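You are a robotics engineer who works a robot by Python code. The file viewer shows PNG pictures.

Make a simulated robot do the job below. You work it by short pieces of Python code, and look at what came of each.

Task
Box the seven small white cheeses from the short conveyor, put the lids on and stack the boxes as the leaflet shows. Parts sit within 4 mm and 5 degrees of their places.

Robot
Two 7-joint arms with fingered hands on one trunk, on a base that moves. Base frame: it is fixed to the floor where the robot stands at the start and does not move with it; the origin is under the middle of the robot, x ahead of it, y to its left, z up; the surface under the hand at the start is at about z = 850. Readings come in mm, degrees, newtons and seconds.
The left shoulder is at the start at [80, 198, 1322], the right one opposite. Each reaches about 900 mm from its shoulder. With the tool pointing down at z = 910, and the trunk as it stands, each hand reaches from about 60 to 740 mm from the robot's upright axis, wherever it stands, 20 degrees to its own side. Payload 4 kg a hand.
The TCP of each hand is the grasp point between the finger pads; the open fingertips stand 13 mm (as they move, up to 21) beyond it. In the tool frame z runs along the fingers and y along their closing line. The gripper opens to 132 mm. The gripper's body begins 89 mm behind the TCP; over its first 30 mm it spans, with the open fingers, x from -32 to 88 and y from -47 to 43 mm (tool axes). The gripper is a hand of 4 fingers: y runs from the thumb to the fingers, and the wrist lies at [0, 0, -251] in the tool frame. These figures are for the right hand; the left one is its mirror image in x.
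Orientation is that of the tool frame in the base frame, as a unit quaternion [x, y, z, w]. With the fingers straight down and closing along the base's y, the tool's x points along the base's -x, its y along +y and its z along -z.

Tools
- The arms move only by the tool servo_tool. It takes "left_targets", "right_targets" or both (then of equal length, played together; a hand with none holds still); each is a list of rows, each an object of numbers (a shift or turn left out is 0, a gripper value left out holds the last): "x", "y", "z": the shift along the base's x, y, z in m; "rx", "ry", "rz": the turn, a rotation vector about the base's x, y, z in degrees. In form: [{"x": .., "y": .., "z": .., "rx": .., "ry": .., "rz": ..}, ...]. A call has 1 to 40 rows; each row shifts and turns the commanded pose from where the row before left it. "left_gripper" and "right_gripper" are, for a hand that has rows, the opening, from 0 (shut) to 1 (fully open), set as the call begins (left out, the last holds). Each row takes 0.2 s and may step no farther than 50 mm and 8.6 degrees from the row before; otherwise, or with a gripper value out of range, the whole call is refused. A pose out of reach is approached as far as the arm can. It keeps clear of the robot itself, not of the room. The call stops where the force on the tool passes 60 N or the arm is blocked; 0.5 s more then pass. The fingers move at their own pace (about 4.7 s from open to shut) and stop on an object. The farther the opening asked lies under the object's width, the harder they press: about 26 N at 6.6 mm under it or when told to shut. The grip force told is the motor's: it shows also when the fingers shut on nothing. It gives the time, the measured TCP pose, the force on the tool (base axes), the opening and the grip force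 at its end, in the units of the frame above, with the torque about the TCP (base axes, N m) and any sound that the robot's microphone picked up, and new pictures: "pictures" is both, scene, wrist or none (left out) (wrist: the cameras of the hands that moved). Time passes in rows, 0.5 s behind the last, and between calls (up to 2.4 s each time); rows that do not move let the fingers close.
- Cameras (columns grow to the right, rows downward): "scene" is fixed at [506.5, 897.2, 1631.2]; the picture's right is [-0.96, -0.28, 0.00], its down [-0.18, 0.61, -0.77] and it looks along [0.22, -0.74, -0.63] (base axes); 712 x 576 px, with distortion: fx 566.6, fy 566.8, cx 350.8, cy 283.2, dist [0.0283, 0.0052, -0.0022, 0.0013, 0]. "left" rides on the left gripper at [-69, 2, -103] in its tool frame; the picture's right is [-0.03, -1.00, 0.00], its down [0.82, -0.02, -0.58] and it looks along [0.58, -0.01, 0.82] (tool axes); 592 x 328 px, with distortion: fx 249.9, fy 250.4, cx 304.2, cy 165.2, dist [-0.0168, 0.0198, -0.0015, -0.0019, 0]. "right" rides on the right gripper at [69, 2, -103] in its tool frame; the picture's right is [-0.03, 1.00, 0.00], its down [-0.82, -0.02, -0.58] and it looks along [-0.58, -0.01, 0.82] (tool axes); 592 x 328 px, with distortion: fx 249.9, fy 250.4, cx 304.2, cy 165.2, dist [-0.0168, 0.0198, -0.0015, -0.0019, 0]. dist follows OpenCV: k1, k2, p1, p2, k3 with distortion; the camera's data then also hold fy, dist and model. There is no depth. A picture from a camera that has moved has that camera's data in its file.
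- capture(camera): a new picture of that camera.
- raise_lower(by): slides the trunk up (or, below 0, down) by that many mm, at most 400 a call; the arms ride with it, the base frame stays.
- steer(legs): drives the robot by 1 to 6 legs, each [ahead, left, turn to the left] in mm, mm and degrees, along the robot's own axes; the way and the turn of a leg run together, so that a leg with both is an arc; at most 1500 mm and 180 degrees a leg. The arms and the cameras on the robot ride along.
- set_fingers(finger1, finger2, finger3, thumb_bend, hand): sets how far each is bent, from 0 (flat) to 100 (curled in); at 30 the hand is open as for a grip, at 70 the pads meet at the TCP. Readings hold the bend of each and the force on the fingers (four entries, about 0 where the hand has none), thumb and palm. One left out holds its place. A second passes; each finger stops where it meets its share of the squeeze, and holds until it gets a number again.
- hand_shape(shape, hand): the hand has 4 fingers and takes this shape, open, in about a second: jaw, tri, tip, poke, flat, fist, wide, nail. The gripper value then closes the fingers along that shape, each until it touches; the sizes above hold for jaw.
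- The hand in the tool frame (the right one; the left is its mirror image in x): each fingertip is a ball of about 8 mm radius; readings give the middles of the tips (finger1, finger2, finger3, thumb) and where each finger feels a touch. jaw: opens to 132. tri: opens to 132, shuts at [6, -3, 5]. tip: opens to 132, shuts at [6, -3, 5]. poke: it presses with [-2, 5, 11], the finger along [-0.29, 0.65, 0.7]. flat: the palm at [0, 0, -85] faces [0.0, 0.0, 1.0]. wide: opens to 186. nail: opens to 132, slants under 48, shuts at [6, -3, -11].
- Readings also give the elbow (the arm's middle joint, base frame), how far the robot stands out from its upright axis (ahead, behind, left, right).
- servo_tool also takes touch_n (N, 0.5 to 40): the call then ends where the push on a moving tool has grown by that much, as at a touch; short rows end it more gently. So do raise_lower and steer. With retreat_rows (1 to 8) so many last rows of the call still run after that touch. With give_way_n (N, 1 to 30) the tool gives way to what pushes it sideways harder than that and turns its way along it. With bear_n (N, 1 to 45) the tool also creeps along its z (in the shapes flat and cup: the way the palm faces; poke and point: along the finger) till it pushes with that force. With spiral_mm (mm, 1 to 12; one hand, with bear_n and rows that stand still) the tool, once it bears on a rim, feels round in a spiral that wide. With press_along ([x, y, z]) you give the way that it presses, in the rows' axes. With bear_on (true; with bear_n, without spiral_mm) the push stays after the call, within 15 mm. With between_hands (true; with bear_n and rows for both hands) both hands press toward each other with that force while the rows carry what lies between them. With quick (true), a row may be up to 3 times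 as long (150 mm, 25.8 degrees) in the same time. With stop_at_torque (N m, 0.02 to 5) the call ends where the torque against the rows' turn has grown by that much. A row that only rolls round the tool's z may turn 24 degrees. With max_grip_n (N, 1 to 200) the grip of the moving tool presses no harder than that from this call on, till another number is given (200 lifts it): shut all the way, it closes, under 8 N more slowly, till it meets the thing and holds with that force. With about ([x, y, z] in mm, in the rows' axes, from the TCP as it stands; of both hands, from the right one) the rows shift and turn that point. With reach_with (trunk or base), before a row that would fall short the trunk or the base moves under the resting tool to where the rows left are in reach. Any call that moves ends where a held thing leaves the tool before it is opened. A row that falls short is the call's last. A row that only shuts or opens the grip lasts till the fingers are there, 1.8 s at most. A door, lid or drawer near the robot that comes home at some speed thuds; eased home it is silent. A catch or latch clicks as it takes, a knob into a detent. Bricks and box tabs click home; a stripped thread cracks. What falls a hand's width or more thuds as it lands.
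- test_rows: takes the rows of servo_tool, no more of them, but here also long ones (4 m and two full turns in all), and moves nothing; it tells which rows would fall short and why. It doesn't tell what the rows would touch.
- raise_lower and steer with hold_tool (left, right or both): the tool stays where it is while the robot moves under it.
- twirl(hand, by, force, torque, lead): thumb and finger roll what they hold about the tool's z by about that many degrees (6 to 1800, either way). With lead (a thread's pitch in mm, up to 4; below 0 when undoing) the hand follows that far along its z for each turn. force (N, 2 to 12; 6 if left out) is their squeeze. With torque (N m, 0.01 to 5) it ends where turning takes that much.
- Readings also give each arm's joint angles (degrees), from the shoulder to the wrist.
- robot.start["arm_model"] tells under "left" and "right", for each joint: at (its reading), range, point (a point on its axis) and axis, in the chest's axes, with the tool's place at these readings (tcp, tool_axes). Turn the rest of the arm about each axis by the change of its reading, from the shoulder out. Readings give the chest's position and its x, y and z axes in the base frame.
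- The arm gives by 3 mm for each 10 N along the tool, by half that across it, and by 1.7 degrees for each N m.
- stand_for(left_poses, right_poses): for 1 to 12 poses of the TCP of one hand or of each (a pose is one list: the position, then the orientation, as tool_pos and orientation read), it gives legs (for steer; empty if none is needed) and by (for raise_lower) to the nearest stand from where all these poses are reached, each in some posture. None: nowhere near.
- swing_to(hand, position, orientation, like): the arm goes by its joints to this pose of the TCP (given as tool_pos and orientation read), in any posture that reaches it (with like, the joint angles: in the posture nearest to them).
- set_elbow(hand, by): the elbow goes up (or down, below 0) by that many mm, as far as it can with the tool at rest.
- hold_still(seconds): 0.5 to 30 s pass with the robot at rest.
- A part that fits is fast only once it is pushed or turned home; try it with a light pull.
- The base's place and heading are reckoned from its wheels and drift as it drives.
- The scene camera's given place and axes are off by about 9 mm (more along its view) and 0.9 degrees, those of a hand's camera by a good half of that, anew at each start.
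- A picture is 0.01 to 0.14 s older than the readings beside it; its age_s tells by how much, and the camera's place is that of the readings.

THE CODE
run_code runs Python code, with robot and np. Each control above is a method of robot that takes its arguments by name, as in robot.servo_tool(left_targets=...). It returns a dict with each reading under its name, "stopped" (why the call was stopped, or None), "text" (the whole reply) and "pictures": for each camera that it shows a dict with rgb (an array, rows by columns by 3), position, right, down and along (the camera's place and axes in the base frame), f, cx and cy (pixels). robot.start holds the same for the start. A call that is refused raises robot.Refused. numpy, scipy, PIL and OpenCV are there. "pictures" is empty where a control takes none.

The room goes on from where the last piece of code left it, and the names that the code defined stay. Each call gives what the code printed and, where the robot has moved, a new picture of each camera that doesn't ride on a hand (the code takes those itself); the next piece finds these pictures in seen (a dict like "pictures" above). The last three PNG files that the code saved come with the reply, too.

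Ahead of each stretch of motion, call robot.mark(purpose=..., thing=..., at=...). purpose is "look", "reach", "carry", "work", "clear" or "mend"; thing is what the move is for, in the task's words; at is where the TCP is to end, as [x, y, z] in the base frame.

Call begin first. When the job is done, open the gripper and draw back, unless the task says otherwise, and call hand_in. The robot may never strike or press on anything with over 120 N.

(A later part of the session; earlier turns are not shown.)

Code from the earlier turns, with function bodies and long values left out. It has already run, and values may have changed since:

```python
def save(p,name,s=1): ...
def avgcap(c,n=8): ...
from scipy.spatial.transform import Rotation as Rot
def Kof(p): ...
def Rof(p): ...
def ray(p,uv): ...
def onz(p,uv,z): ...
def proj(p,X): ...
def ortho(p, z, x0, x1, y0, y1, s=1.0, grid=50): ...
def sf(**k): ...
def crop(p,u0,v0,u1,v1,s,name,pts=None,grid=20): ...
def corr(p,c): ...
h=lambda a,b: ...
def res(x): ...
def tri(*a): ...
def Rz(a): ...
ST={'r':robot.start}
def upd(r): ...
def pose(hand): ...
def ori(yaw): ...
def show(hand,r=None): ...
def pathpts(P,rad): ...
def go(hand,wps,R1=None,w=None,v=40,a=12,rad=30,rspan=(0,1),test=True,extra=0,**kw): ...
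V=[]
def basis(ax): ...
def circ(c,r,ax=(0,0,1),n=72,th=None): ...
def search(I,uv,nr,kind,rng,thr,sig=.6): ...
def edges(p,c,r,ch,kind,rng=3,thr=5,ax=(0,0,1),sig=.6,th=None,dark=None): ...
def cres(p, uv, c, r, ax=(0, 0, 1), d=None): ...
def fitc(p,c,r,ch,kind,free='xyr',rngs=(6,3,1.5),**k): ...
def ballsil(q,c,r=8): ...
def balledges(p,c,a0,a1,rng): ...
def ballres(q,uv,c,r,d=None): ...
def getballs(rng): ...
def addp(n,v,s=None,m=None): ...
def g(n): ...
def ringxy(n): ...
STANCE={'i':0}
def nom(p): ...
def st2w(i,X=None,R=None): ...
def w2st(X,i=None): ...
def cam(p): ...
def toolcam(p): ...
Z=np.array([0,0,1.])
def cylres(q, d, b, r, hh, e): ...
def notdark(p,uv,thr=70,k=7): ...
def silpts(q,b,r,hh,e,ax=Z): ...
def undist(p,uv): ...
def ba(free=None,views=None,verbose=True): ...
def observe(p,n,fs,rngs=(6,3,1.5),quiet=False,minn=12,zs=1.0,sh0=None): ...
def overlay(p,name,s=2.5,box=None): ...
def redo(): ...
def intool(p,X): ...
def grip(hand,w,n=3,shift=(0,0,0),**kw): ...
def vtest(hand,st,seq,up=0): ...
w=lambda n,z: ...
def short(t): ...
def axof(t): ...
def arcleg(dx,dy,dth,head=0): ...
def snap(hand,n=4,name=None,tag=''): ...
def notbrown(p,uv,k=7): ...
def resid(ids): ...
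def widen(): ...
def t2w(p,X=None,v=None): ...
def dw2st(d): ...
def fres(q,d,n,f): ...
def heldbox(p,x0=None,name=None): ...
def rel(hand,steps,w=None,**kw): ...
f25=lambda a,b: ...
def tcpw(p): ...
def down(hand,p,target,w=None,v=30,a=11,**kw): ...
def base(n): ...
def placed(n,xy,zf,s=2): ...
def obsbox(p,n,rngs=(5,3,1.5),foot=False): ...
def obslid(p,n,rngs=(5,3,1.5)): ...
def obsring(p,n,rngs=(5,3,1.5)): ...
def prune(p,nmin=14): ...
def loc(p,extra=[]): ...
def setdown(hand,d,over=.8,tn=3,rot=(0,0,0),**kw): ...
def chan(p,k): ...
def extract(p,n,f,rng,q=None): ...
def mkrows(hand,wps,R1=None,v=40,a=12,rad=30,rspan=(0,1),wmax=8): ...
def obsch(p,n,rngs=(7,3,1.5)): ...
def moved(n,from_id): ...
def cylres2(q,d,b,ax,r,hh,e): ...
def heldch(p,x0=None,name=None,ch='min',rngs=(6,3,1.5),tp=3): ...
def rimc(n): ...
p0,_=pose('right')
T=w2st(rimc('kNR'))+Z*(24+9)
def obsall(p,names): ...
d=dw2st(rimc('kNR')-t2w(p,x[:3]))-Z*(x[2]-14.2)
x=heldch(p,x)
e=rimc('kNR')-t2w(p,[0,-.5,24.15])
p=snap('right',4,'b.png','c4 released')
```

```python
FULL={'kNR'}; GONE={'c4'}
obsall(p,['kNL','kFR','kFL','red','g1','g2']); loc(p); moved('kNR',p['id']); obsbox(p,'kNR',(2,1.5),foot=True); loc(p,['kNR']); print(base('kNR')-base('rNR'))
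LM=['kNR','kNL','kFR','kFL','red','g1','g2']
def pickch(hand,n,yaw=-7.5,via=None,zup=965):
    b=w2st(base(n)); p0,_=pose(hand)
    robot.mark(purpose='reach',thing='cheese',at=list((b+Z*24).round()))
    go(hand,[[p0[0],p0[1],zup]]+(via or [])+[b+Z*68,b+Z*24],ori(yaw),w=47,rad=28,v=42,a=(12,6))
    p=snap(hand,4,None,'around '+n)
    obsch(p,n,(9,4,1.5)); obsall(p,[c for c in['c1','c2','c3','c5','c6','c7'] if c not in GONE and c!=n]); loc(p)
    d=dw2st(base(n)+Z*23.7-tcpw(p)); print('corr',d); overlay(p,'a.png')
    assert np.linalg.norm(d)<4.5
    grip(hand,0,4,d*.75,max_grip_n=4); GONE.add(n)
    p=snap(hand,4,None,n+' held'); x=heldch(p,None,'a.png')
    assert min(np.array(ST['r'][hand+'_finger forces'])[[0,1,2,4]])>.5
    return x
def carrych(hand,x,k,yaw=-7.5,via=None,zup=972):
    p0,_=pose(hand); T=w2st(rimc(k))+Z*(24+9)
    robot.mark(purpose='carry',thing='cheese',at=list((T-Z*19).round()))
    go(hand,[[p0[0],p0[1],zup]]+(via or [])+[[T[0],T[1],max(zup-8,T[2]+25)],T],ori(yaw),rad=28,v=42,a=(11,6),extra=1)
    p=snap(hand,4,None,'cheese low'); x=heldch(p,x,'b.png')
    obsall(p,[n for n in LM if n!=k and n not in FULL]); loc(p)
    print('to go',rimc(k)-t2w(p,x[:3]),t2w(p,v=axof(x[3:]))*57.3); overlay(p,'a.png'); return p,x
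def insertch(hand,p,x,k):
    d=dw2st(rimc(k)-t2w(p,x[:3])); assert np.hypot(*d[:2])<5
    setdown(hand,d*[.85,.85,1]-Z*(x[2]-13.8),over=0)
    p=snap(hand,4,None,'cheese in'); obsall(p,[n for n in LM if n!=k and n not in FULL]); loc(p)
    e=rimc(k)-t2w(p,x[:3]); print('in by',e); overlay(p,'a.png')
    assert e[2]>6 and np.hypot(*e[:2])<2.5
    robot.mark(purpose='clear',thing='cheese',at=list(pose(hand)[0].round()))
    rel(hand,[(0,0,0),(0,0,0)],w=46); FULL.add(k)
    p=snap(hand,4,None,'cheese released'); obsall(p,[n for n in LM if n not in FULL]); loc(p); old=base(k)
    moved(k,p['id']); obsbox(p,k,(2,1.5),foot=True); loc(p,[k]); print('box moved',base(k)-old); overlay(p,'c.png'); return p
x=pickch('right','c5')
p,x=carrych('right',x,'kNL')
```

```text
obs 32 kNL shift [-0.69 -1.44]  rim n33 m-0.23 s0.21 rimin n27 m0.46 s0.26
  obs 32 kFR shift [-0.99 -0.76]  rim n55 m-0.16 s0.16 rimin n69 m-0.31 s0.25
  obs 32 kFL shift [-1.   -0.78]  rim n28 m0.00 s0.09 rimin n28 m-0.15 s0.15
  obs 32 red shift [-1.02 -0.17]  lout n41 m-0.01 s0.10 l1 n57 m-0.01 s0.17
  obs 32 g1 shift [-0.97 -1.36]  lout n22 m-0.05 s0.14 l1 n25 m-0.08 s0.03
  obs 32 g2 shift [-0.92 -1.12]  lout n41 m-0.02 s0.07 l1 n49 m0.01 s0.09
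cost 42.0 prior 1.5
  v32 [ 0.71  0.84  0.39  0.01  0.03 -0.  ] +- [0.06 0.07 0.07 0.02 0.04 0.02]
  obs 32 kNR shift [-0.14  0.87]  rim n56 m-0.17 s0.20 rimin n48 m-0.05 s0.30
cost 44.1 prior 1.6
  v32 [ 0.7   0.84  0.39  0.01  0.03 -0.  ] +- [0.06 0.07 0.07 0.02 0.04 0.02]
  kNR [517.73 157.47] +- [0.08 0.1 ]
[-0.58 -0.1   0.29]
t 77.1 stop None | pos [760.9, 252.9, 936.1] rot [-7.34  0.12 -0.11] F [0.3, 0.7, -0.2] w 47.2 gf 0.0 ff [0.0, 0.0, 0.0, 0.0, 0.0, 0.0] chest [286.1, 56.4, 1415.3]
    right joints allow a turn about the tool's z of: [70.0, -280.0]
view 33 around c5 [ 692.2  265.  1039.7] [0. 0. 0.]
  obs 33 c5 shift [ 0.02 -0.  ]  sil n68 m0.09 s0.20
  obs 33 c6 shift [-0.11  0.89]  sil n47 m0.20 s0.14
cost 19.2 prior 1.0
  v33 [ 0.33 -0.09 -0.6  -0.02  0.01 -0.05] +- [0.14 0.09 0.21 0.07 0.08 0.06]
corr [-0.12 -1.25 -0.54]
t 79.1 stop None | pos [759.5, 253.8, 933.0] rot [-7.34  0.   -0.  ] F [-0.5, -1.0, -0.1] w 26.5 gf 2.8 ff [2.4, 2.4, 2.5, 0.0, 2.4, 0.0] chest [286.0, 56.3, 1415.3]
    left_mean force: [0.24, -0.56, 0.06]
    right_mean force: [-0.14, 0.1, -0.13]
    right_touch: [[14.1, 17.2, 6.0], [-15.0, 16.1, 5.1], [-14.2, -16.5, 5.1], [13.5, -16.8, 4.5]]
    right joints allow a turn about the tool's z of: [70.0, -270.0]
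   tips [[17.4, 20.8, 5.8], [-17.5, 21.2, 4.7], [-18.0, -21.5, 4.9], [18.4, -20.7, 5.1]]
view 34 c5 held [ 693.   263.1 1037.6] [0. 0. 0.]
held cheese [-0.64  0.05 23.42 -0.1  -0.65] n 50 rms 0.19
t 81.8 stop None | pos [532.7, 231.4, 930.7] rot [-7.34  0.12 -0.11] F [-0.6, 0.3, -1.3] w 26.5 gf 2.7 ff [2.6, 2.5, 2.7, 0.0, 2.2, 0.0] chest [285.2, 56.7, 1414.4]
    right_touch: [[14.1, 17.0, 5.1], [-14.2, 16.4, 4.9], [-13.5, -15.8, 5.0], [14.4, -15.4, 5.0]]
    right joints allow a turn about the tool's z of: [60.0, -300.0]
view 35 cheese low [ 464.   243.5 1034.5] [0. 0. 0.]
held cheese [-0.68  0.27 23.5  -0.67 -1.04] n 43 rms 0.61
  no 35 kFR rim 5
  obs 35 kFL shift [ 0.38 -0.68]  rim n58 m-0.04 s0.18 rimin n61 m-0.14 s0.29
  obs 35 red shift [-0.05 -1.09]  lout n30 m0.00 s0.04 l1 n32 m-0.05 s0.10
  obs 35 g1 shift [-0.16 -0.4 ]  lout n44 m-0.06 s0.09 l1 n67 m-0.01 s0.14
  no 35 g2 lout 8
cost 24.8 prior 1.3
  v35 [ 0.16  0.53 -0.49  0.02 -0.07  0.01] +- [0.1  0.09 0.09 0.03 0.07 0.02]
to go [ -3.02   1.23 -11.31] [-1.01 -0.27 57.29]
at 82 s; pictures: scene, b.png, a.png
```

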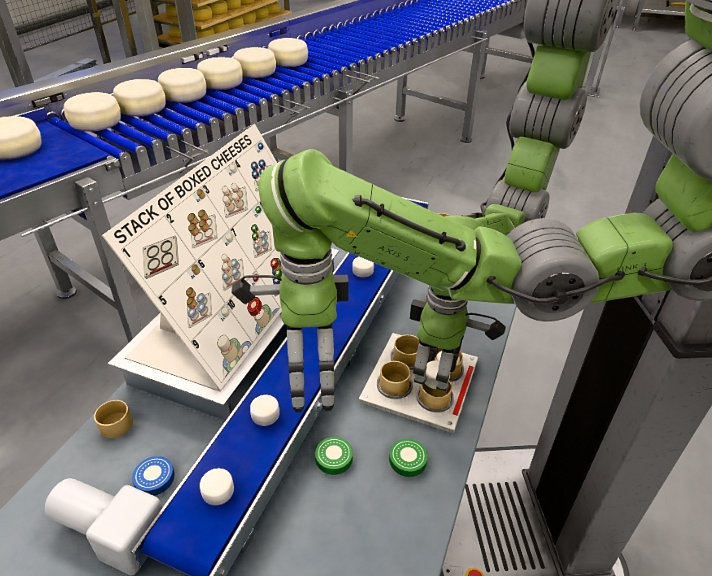

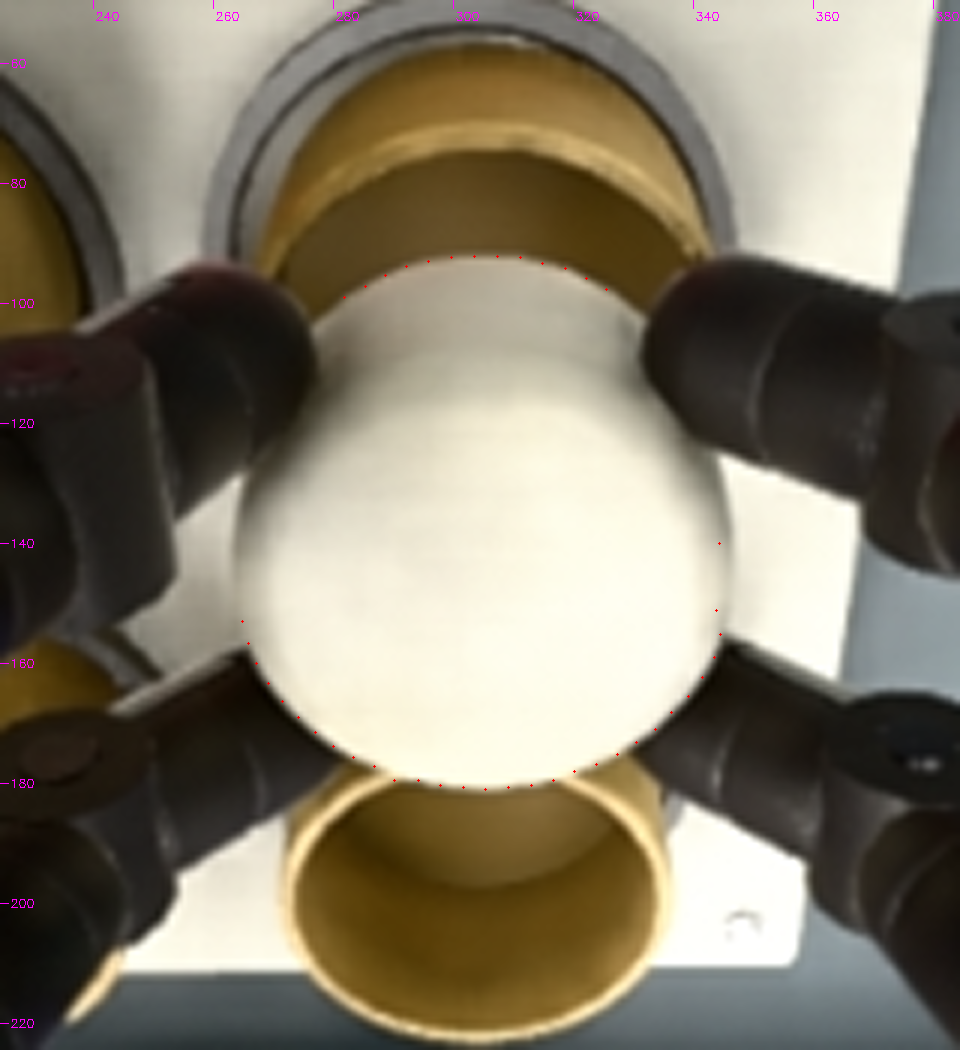

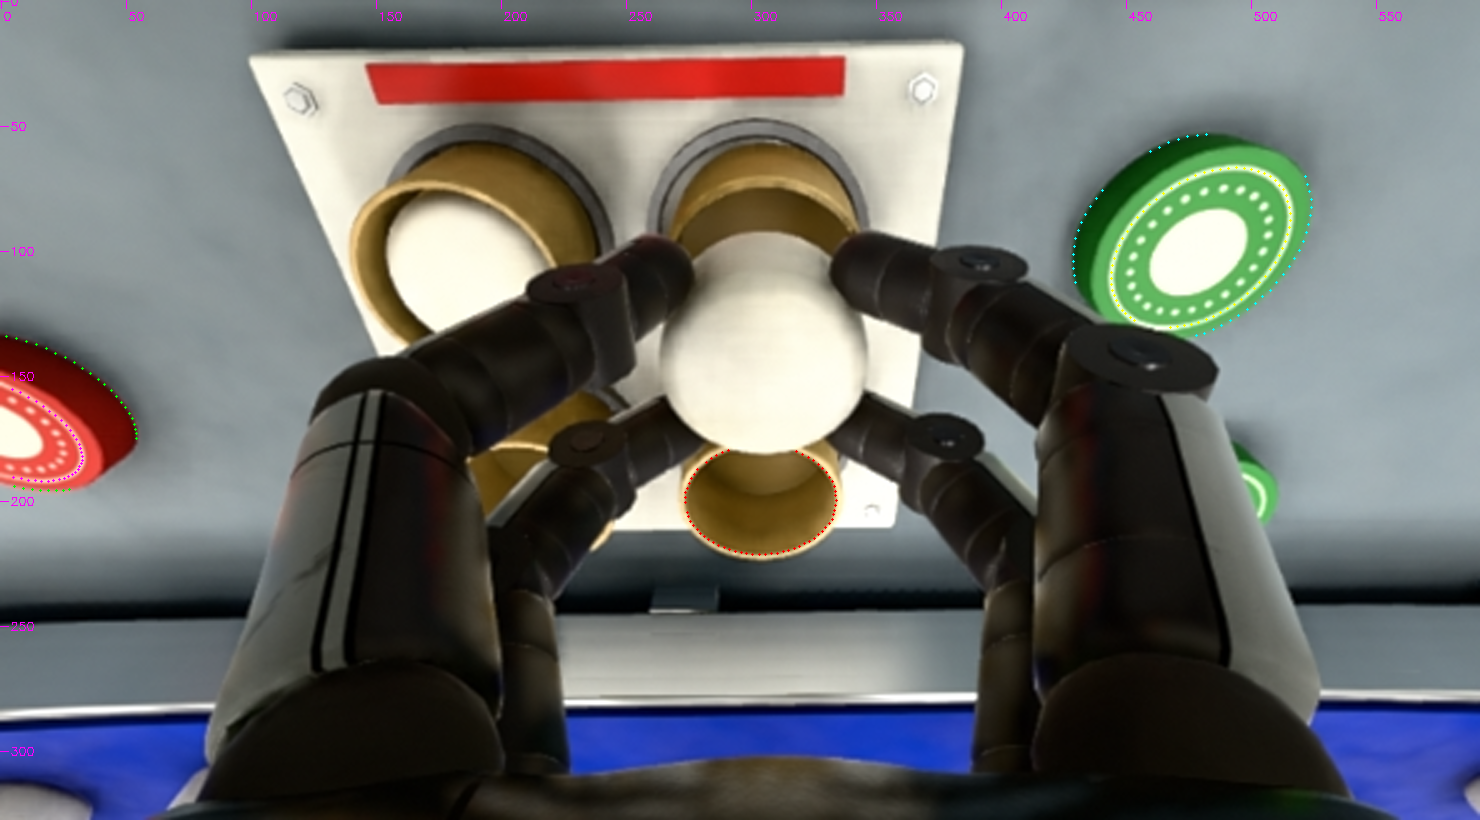

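```python
def rawpose(hand):
    r=ST['r']; return np.array(r[hand+'_tool_pos'],float),Rot.from_quat(r[hand+'_orientation'])
def snap(hand,n=4,name=None,tag=''):
    ps=[robot.capture(camera=hand)['pictures'][hand] for _ in range(n)]
    p=dict(ps[-1]); p['rgb']=np.clip(np.mean([q['rgb'].astype(float) for q in ps],0)+.5,0,255).astype(np.uint8)
    p['hand']=hand; p['tcp'],p['R']=rawpose(hand); p['tips']=np.array(ST['r'][hand+'_fingertips']); p['tag']=tag; p['id']=len(V); p['st']=STANCE['i']; p['clock']=ST['r']['clock']
    V.append(p); print('view',p['id'],tag)
    if name: save(p,name,2.5)
    return p
def pose(hand):
    for p in V[:-4:-1]:
        if p['hand']==hand and p.get('clock')==ST['r']['clock']: return w2st(tcpw(p)),rawpose(hand)[1]
    return rawpose(hand)
_observe=observe; QUIET={'q':True}
def observe(p,n,fs,rngs=(6,3,1.5),**k): return _observe(p,n,fs,rngs,quiet=QUIET['q'],**k)
p=insertch('right',p,x,'kNL')
x=pickch('right','c3')
p,x=carrych('right',x,'kFL')
```

```text
t 83.1 stop None | pos [530.2, 235.0, 909.9] rot [-7.34  0.   -0.  ] F [-0.5, 0.0, 0.4] w 26.6 gf 3.2 ff [2.9, 2.7, 3.7, 0.0, 2.2, 0.1] chest [285.2, 56.8, 1414.5]
    right_touch: [[14.0, 16.4, 5.9], [-13.4, 16.2, 5.3], [-14.0, -17.2, 7.6], [14.5, -16.0, 4.5]]
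    right joints allow a turn about the tool's z of: [60.0, -300.0]
view 36 cheese in
  no 36 g2 lout 10
cost 27.7 prior 3.5
  v36 [ 0.37 -0.22 -0.3  -0.12 -0.06  0.05] +- [0.1  0.09 0.1  0.04 0.07 0.04]
in by [-1.   -1.04  9.2 ]
t 84.5 stop None | pos [530.2, 234.8, 909.4] rot [-7.34  0.01 -0.11] F [0.1, -0.1, 0.4] w 46.4 gf 0.0 ff [0.0, 0.1, 0.0, 0.0, 0.0, 0.0] chest [285.2, 56.7, 1414.4]
    left_mean force: [-0.06, 0.17, -0.12]
    right_mean force: [0.1, 0.09, 0.23]
    right joints allow a turn about the tool's z of: [60.0, -300.0]
view 37 cheese released
  no 37 g2 lout 5
cost 29.5 prior 3.4
  v37 [ 0.35 -0.19 -0.28 -0.11 -0.07  0.06] +- [0.1  0.09 0.1  0.04 0.07 0.04]
cost 32.5 prior 3.7
  v37 [ 0.35 -0.19 -0.25 -0.12 -0.05  0.06] +- [0.09 0.09 0.09 0.04 0.07 0.04]
  kNL [528.34 232.04] +- [0.1  0.11]
box moved [ 0.05 -0.9   0.  ]
t 88.0 stop None | pos [722.5, -27.5, 935.2] rot [-7.34  0.11  0.01] F [-0.1, -1.1, -0.1] w 46.9 gf 0.0 ff [0.0, 0.0, 0.1, 0.1, 0.0, 0.0] chest [285.8, 55.1, 1415.9]
    right joints allow a turn about the tool's z of: [120.0, -240.0]
view 38 around c3
cost 23.7 prior 6.1
  v38 [-0.82  1.98  0.86 -0.02  0.01  0.06] +- [0.13 0.11 0.2  0.07 0.08 0.06]
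corr [ 0.52  2.22 -0.49]
t 89.3 stop None | pos [721.8, -22.9, 934.7] rot [-7.34  0.11  0.01] F [0.6, 0.1, 0.6] w 25.7 gf 2.5 ff [2.1, 2.8, 2.7, 0.1, 2.0, 0.0] chest [285.7, 55.2, 1415.9]
    left_mean force: [0.01, -0.14, 0.04]
    right_mean force: [0.15, 0.3, 0.04]
    right_touch: [[14.0, 16.1, 4.0], [-14.2, 14.6, 5.7], [-13.5, -16.2, 4.8], [14.5, -17.7, 5.4]]
    right joints allow a turn about the tool's z of: [130.0, -250.0]
   tips [[18.1, 21.0, 4.4], [-18.5, 20.3, 4.6], [-18.3, -21.5, 5.4], [18.1, -22.9, 4.6]]
view 39 c3 held
held cheese [-0.54 -0.5  24.72  0.01 -0.61] n 51 rms 0.16
t 92.2 stop None | pos [601.2, 222.3, 928.7] rot [-7.91  0.11  0.01] F [0.0, -0.4, -1.1] w 28.2 gf 4.3 ff [2.9, 2.9, 3.4, 0.0, 2.5, 0.0] chest [285.8, 56.0, 1415.7]
    right_touch: [[14.6, 15.4, 5.0], [-14.3, 15.2, 4.7], [-14.4, -16.5, 4.9], [13.7, -17.8, 4.3]]
    right joints allow a turn about the tool's z of: [70.0, -290.0]
view 40 cheese low
held cheese [-0.21 -0.85 23.77 -0.44 -1.2 ] n 40 rms 0.18
cost 19.6 prior 1.2
  v40 [ 0.52 -0.45 -0.39  0.04 -0.04  0.02] +- [0.08 0.14 0.12 0.06 0.06 0.03]
to go [ 1.19 -0.19 -9.39] [-1.13 -0.22 57.29]
at 92 s; pictures: scene, c.png, b.png, a.png
```

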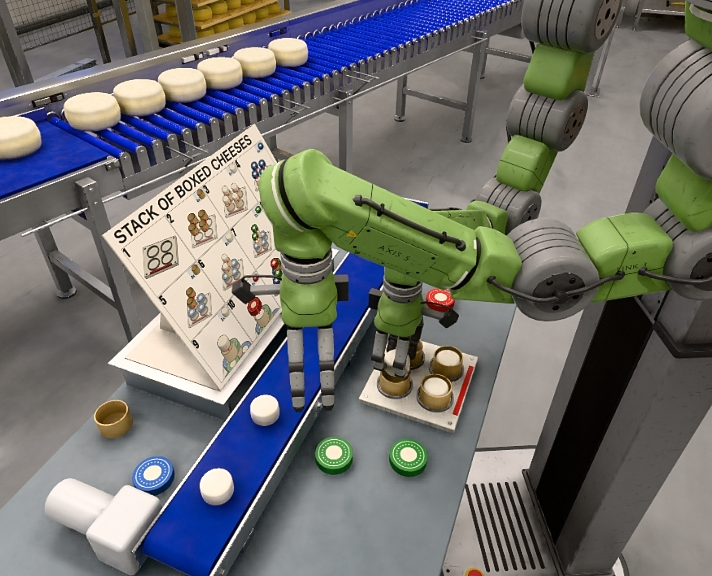

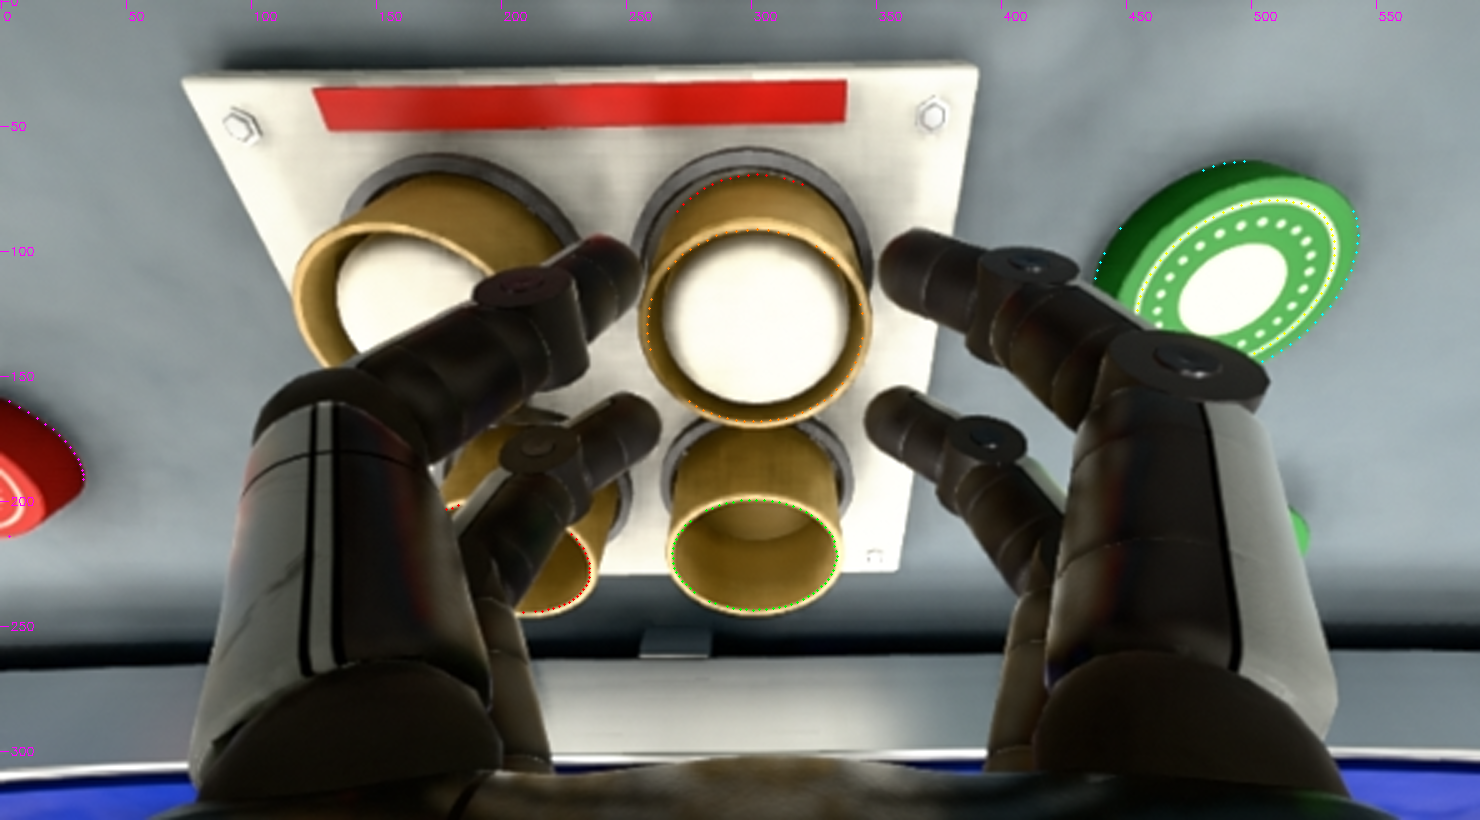

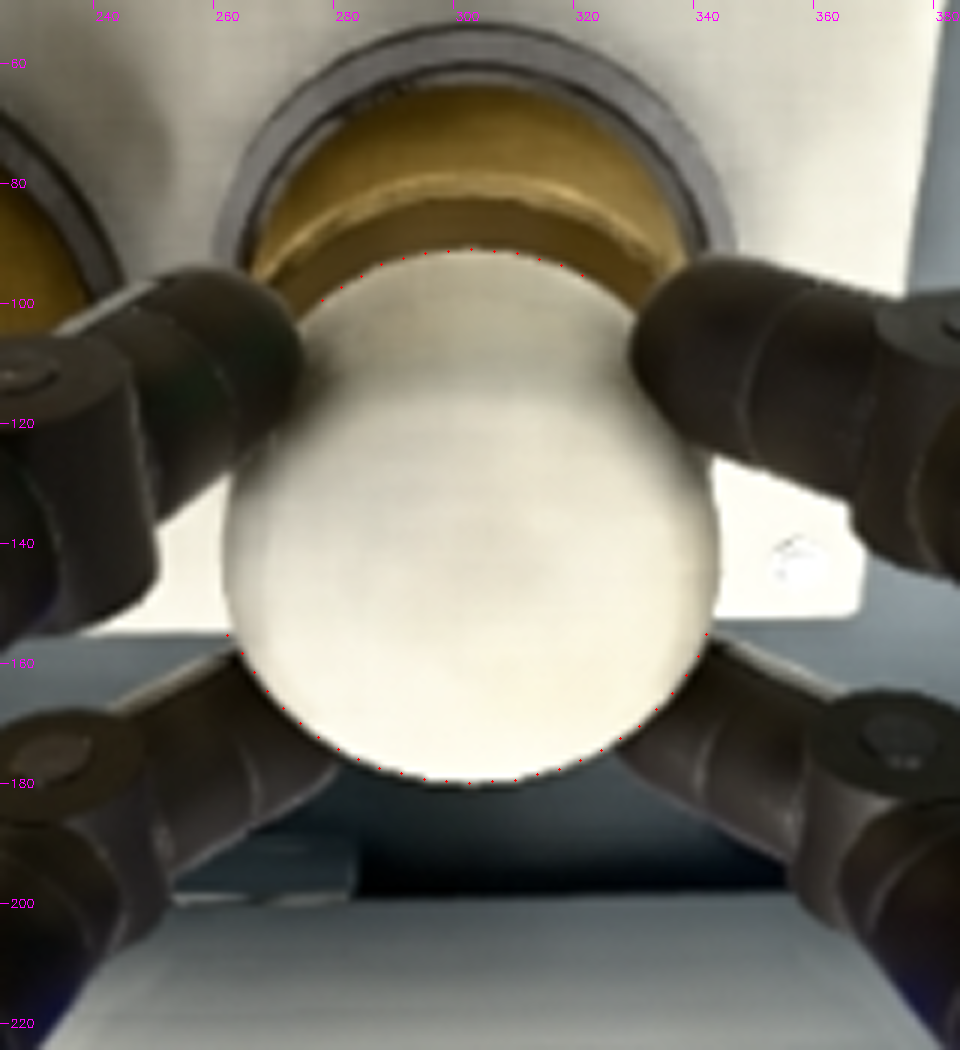

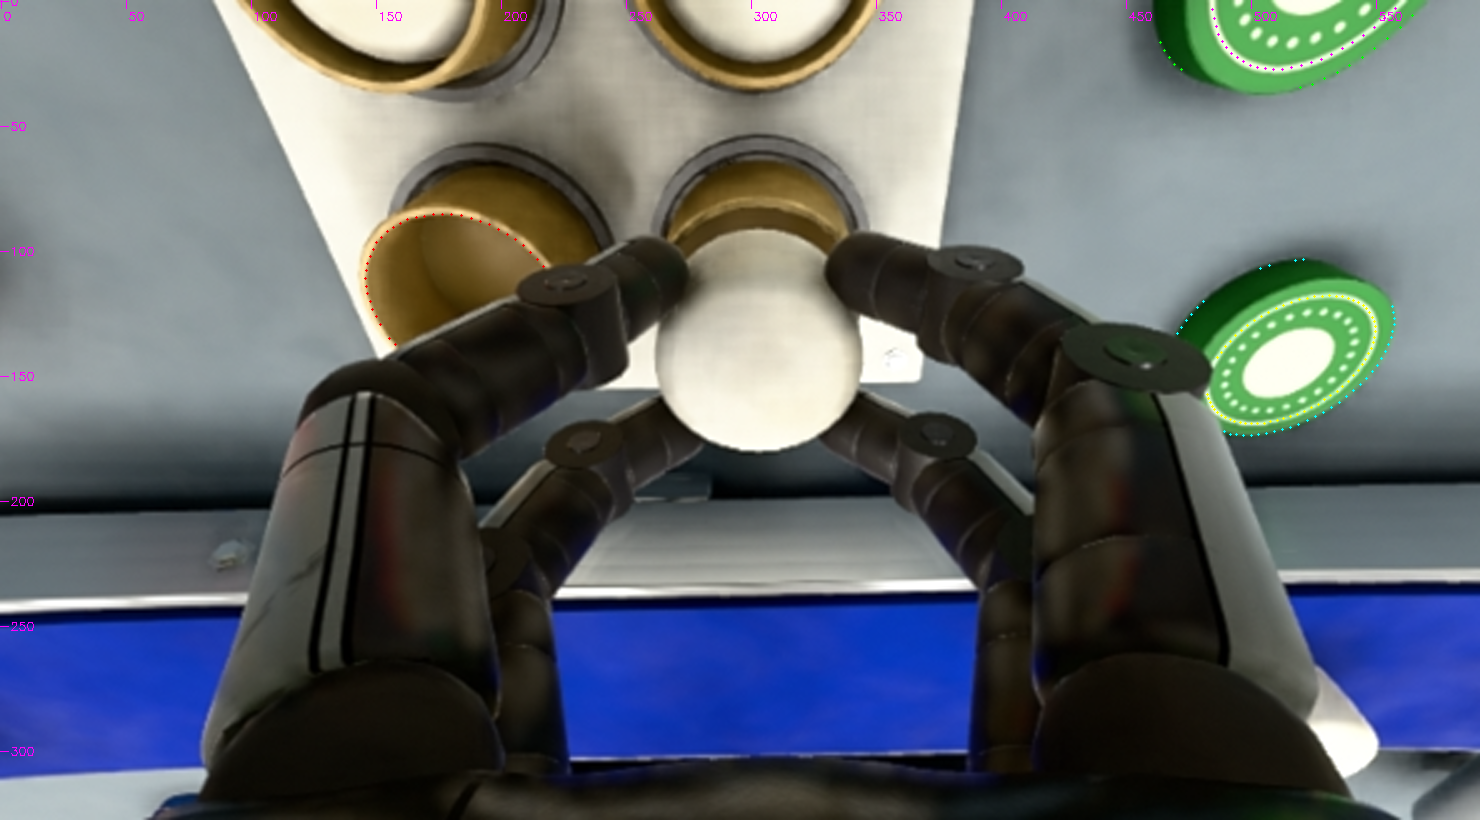

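```python
p=insertch('right',p,x,'kFL')
b=w2st(base('c2')); p0,_=pose('right')
for yaw in(82.5,-97.5):
    rows=mkrows('right',[[p0[0],p0[1],965],b+Z*68,b+Z*24],ori(yaw),42,(12,6),28,(0.05,.8)); print(len(rows),robot.test_rows(right_targets=rows)['text'])
```

```text
t 94.0 stop stopped in row 4 (right hand): the force on the tool changed by as much as was asked; the commanded pose now lies on the row's line, as far along as the tool got | pos [602.9, 221.5, 911.7] rot [-7.91  0.11  0.01] F [-0.1, -0.2, 0.9] w 28.3 gf 3.9 ff [3.2, 3.7, 3.5, 0.0, 2.6, 0.0] chest [286.0, 56.2, 1415.7]
    right_touch: [[13.2, 16.2, 5.2], [-14.0, 15.2, 6.2], [-14.1, -16.5, 5.1], [14.2, -17.1, 3.4]]
    right joints allow a turn about the tool's z of: [70.0, -290.0]
    stopped in row 4 (right hand): the force on the tool changed by as much as was asked; the commanded pose now lies on the row's line, as far along as the tool got
view 41 cheese in
cost 26.2 prior 5.6
  v41 [ 1.2   0.25 -1.06  0.02  0.01  0.14] +- [0.06 0.13 0.11 0.06 0.06 0.03]
in by [-1.21 -0.23  8.67]
t 95.3 stop None | pos [602.8, 221.5, 911.8] rot [-7.91  0.11  0.01] F [-0.1, -0.6, -0.3] w 45.0 gf 0.0 ff [0.1, 0.1, 0.0, 0.0, 0.0, 0.0] chest [285.8, 56.1, 1415.7]
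    left_mean force: [0.01, -0.02, 0.05]
    right_mean force: [0.02, -0.17, 0.24]
    right joints allow a turn about the tool's z of: [70.0, -290.0]
view 42 cheese released
cost 24.3 prior 5.5
  v42 [ 1.15  0.24 -1.11  0.01 -0.02  0.14] +- [0.06 0.14 0.12 0.06 0.06 0.03]
cost 26.2 prior 5.7
  v42 [ 1.15  0.24 -1.1   0.01 -0.02  0.14] +- [0.06 0.14 0.1  0.06 0.06 0.03]
  kFL [602.52 221.31] +- [0.1  0.14]
box moved [0.96 0.76 0.  ]
16 every row is in reach
right fingertips at the last pose, as now bent (base frame): [[681.0, -132.0, 930.0], [686.0, -96.0, 929.0], [747.0, -104.0, 929.0], [743.0, -141.0, 928.0]]
16 every row is in reach
right fingertips at the last pose, as now bent (base frame): [[747.0, -104.0, 930.0], [743.0, -140.0, 929.0], [681.0, -132.0, 929.0], [686.0, -95.0, 928.0]]
at 95 s; pictures: scene, a.png, c.png
```

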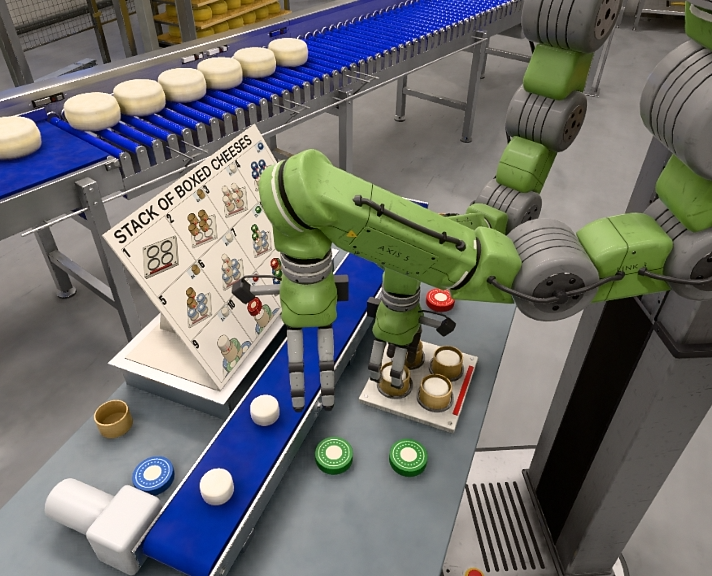

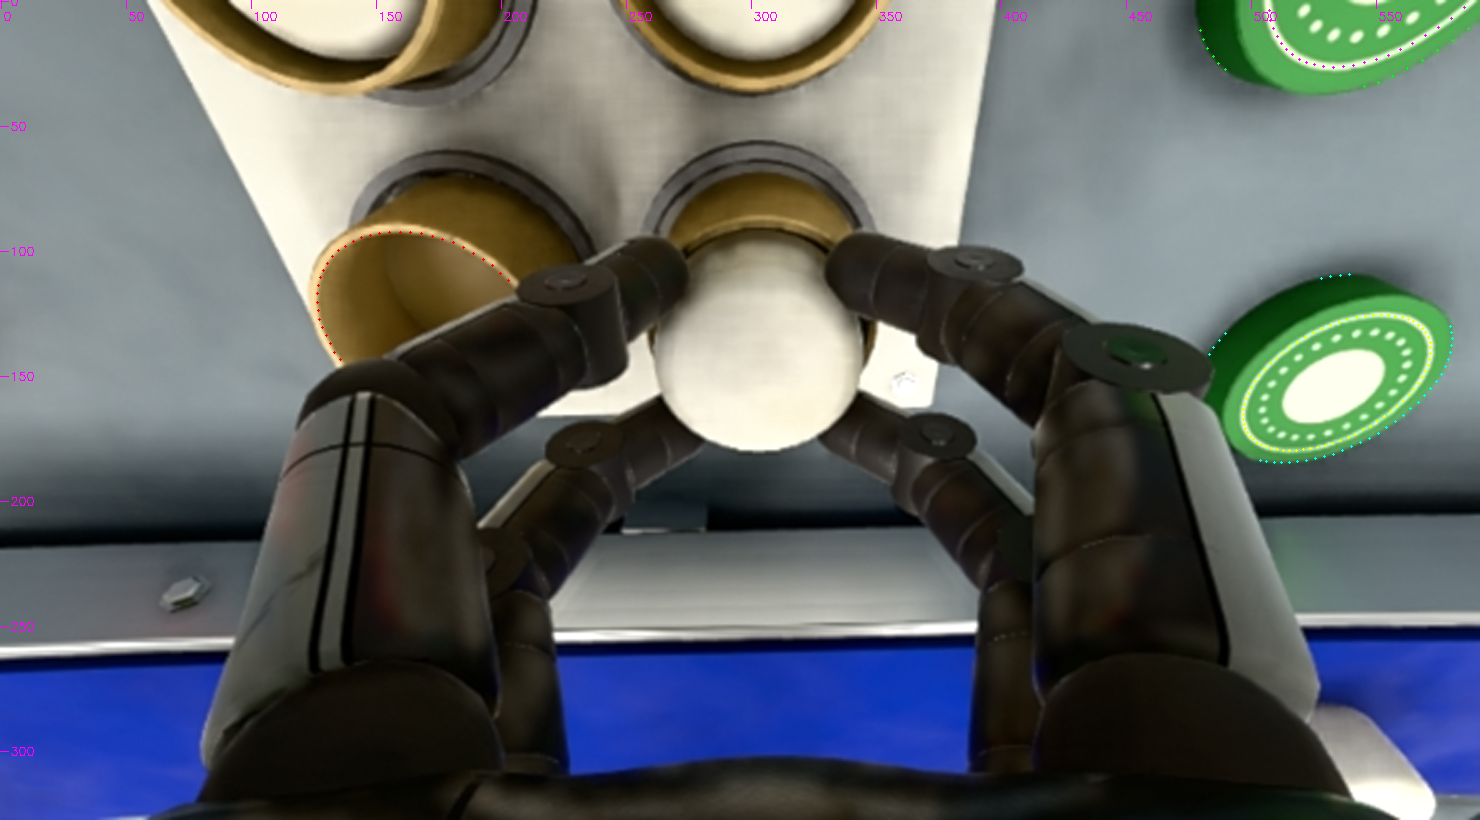

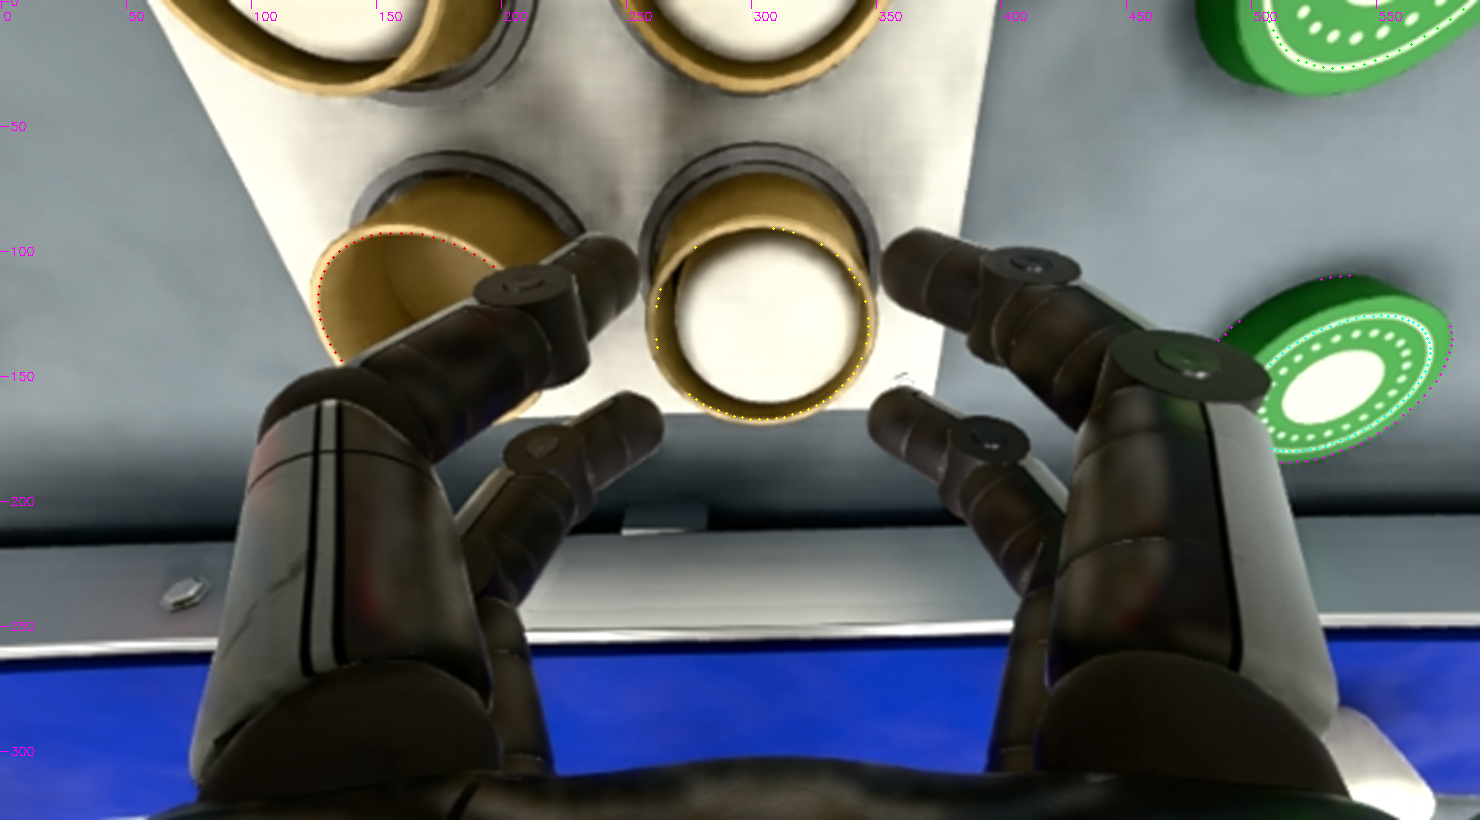

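```python
def pickch(hand,n,yaw=-7.5,via=None,zup=965):
    b=w2st(base(n)); p0,_=pose(hand)
    robot.mark(purpose='reach',thing='cheese',at=list((b+Z*24).round()))
    go(hand,[[p0[0],p0[1],zup]]+(via or [])+[b+Z*72,b+Z*24],ori(yaw),w=47,rad=28,v=42,a=(12,6),rspan=(.05,.72))
    p=snap(hand,4,None,'around '+n)
    obsch(p,n,(9,4,1.5)); obsall(p,[c for c in['c1','c2','c3','c5','c6','c7'] if c not in GONE and c!=n]); loc(p)
    d=dw2st(base(n)+Z*23.7-tcpw(p)); print('corr',d); overlay(p,'c.png')
    assert np.linalg.norm(d)<4.5
    grip(hand,0,4,d*.75,max_grip_n=4); GONE.add(n)
    p=snap(hand,4,None,n+' held'); x=heldch(p,None,'a.png')
    assert min(np.array(ST['r'][hand+'_finger forces'])[[0,1,2,4]])>.5
    return x
x=pickch('right','c2',82.5)
p,x=carrych('right',x,'kFR',82.5)
```

```text
right hand would fall short: row 11 (row 11: the arm would meet the robot's body; short by 11.0 mm and 3.0 degrees; another posture of the arm reaches the last pose; with reach_with the robot looks for a place from which the rows are in reach)
right fingertips at the last pose, as now bent (base frame): [[682.0, -132.0, 930.0], [686.0, -96.0, 929.0], [748.0, -104.0, 929.0], [743.0, -141.0, 928.0]]
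Traceback (most recent call last):
  File "code52", line 14, in <module>
    x=pickch('right','c2',82.5)
  File "code52", line 5, in pickch
    go(hand,[[p0[0],p0[1],zup]]+(via or [])+[b+Z*72,b+Z*24],ori(yaw),w=47,rad=28,v=42,a=(12,6),rspan=(.05,.72))
    ~~^^^^^^^^^^^^^^^^^^^^^^^^^^^^^^^^^^^^^^^^^^^^^^^^^^^^^^^^^^^^^^^^^^^^^^^^^^^^^^^^^^^^^^^^^^^^^^^^^^^^^^^^^
  File "code9", line 45, in go
    if 'short' in t.split('\n')[0] and 'would fall short' in t: print(t); raise Exception('would fall short')
                                                                          ^^^^^^^^^^^^^^^^^^^^^^^^^^^^^^^^^^^
Exception: would fall short
at 95 s; pictures: scene
```

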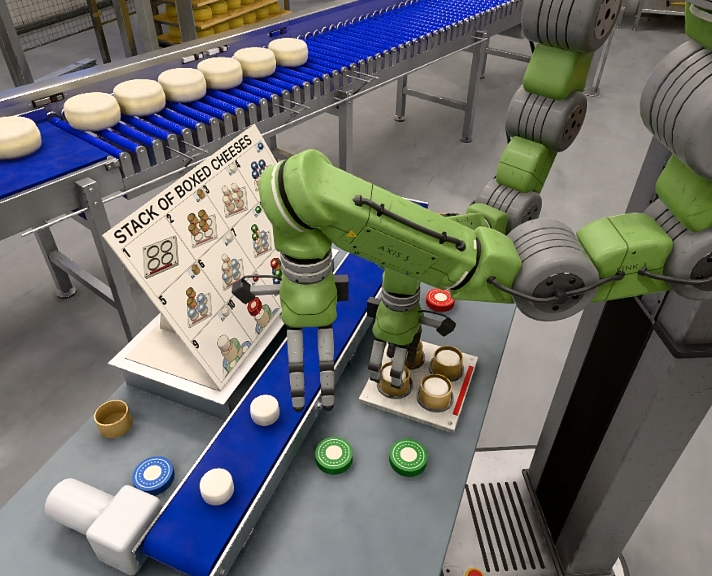

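```python
b=w2st(base('c2')); p0,_=pose('right')
for via in([],[[725,20,965]],[[745,0,965]]):
  for hz in(55,62,72):
    rows=mkrows('right',[[p0[0],p0[1],958]]+via+[b+Z*hz,b+Z*24],ori(82.5),42,(12,6),28,(0.05,.72)); 
    rows+=[dict(z=.015),dict(z=.02)]
    print(via,hz,len(rows),short(robot.test_rows(right_targets=rows)['text']))
print(ST['r']['right_joint angles'])
```

```text
[] 55 19 ok
[] 62 19 ok
[] 72 19 ok
[[725, 20, 965]] 55 19 ok
[[725, 20, 965]] 62 19 ok
[[725, 20, 965]] 72 19 ok
[[745, 0, 965]] 55 19 ok
[[745, 0, 965]] 62 19 ok
[[745, 0, 965]] 72 19 ok
[-42.3, 1.1, 11.3, 97.8, 124.3, 142.3, 103.4]
at 95 s; pictures: scene
```

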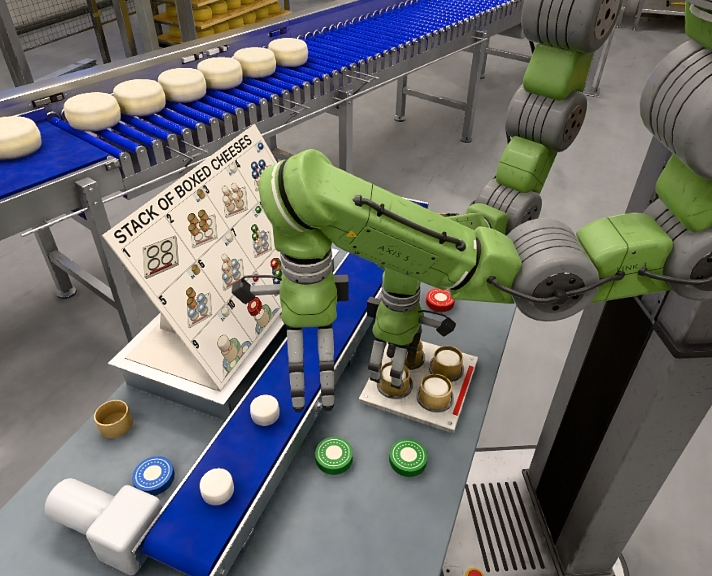

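```python
def pickch(hand,n,yaw=-7.5,via=None,zup=965,hz=60):
    b=w2st(base(n)); p0,_=pose(hand)
    robot.mark(purpose='reach',thing='cheese',at=list((b+Z*24).round()))
    go(hand,[[p0[0],p0[1],zup]]+(via or [])+[b+Z*hz,b+Z*24],ori(yaw),w=48,rad=28,v=42,a=(12,5),rspan=(.05,.72))
    p=snap(hand,4,None,'around '+n)
    obsch(p,n,(9,4,1.5)); obsall(p,[c for c in['c1','c2','c3','c5','c6','c7'] if c not in GONE and c!=n]); loc(p)
    d=dw2st(base(n)+Z*23.7-tcpw(p)); print('corr',d); overlay(p,'c.png')
    assert np.linalg.norm(d)<4.5
    grip(hand,0,4,d*.75,max_grip_n=4); GONE.add(n)
    p=snap(hand,4,None,n+' held'); x=heldch(p,None,'a.png')
    assert min(np.array(ST['r'][hand+'_finger forces'])[[0,1,2,4]])>.5
    return x
x=pickch('right','c2',82.5,[[728,10,966]],958,56)
p,x=carrych('right',x,'kFR',82.5,zup=966)
```

```text
t 99.1 stop None | pos [715.7, -118.2, 935.4] rot [82.46  0.38  0.43] F [-0.2, -0.2, -0.5] w 46.6 gf 0.1 ff [0.0, 0.0, 0.0, 0.0, 0.0, 0.0] chest [284.5, 55.8, 1416.3]
    right joints allow a turn about the tool's z of: [240.0, -40.0]
view 43 around c2
cost 22.1 prior 0.8
  v43 [-0.35  0.36  0.35 -0.05  0.01  0.02] +- [0.08 0.14 0.27 0.08 0.08 0.07]
corr [-0.43  0.71 -0.44]
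t 100.8 stop None | pos [715.2, -118.6, 933.8] rot [82.46  0.38  0.43] F [-0.4, -0.1, 0.5] w 24.5 gf 4.0 ff [3.1, 4.7, 3.8, 0.1, 4.7, 0.1] chest [284.6, 55.8, 1416.3]
    left_mean force: [0.08, -0.29, -0.61]
    right_mean force: [0.16, -0.15, -0.33]
    right_touch: [[14.3, 17.4, 5.2], [-14.6, 16.9, 5.0], [-15.3, -16.8, 5.8], [15.3, -15.2, 5.2]]
    right joints allow a turn about the tool's z of: [240.0, -40.0]
   tips [[18.0, 21.7, 5.3], [-17.9, 21.0, 6.0], [-17.8, -20.5, 4.6], [17.6, -18.8, 4.9]]
view 44 c2 held
held cheese [-1.31  0.56 23.38  0.35 -0.63] n 50 rms 0.16
t 103.9 stop None | pos [593.0, 149.4, 928.6] rot [82.54 -0.17  0.15] F [0.9, -0.3, -0.7] w 24.6 gf 4.1 ff [3.1, 4.6, 3.7, 0.0, 4.6, 0.1] chest [283.7, 57.3, 1410.9]
    right_touch: [[14.3, 16.8, 4.7], [-14.9, 16.8, 4.0], [-15.5, -16.1, 5.4], [15.1, -15.1, 5.1]]
    right joints allow a turn about the tool's z of: [170.0, -190.0]
view 45 cheese low
held cheese [-1.2   0.72 23.33 -0.7  -0.79] n 40 rms 0.22
cost 35.5 prior 1.5
  v45 [-0.27 -0.41 -0.07 -0.05 -0.05  0.06] +- [0.3  0.3  0.34 0.07 0.05 0.07]
to go [ 0.86 -2.21 -9.62] [ 0.63 -0.93 57.29]
at 104 s; pictures: scene, c.png, b.png, a.png
```

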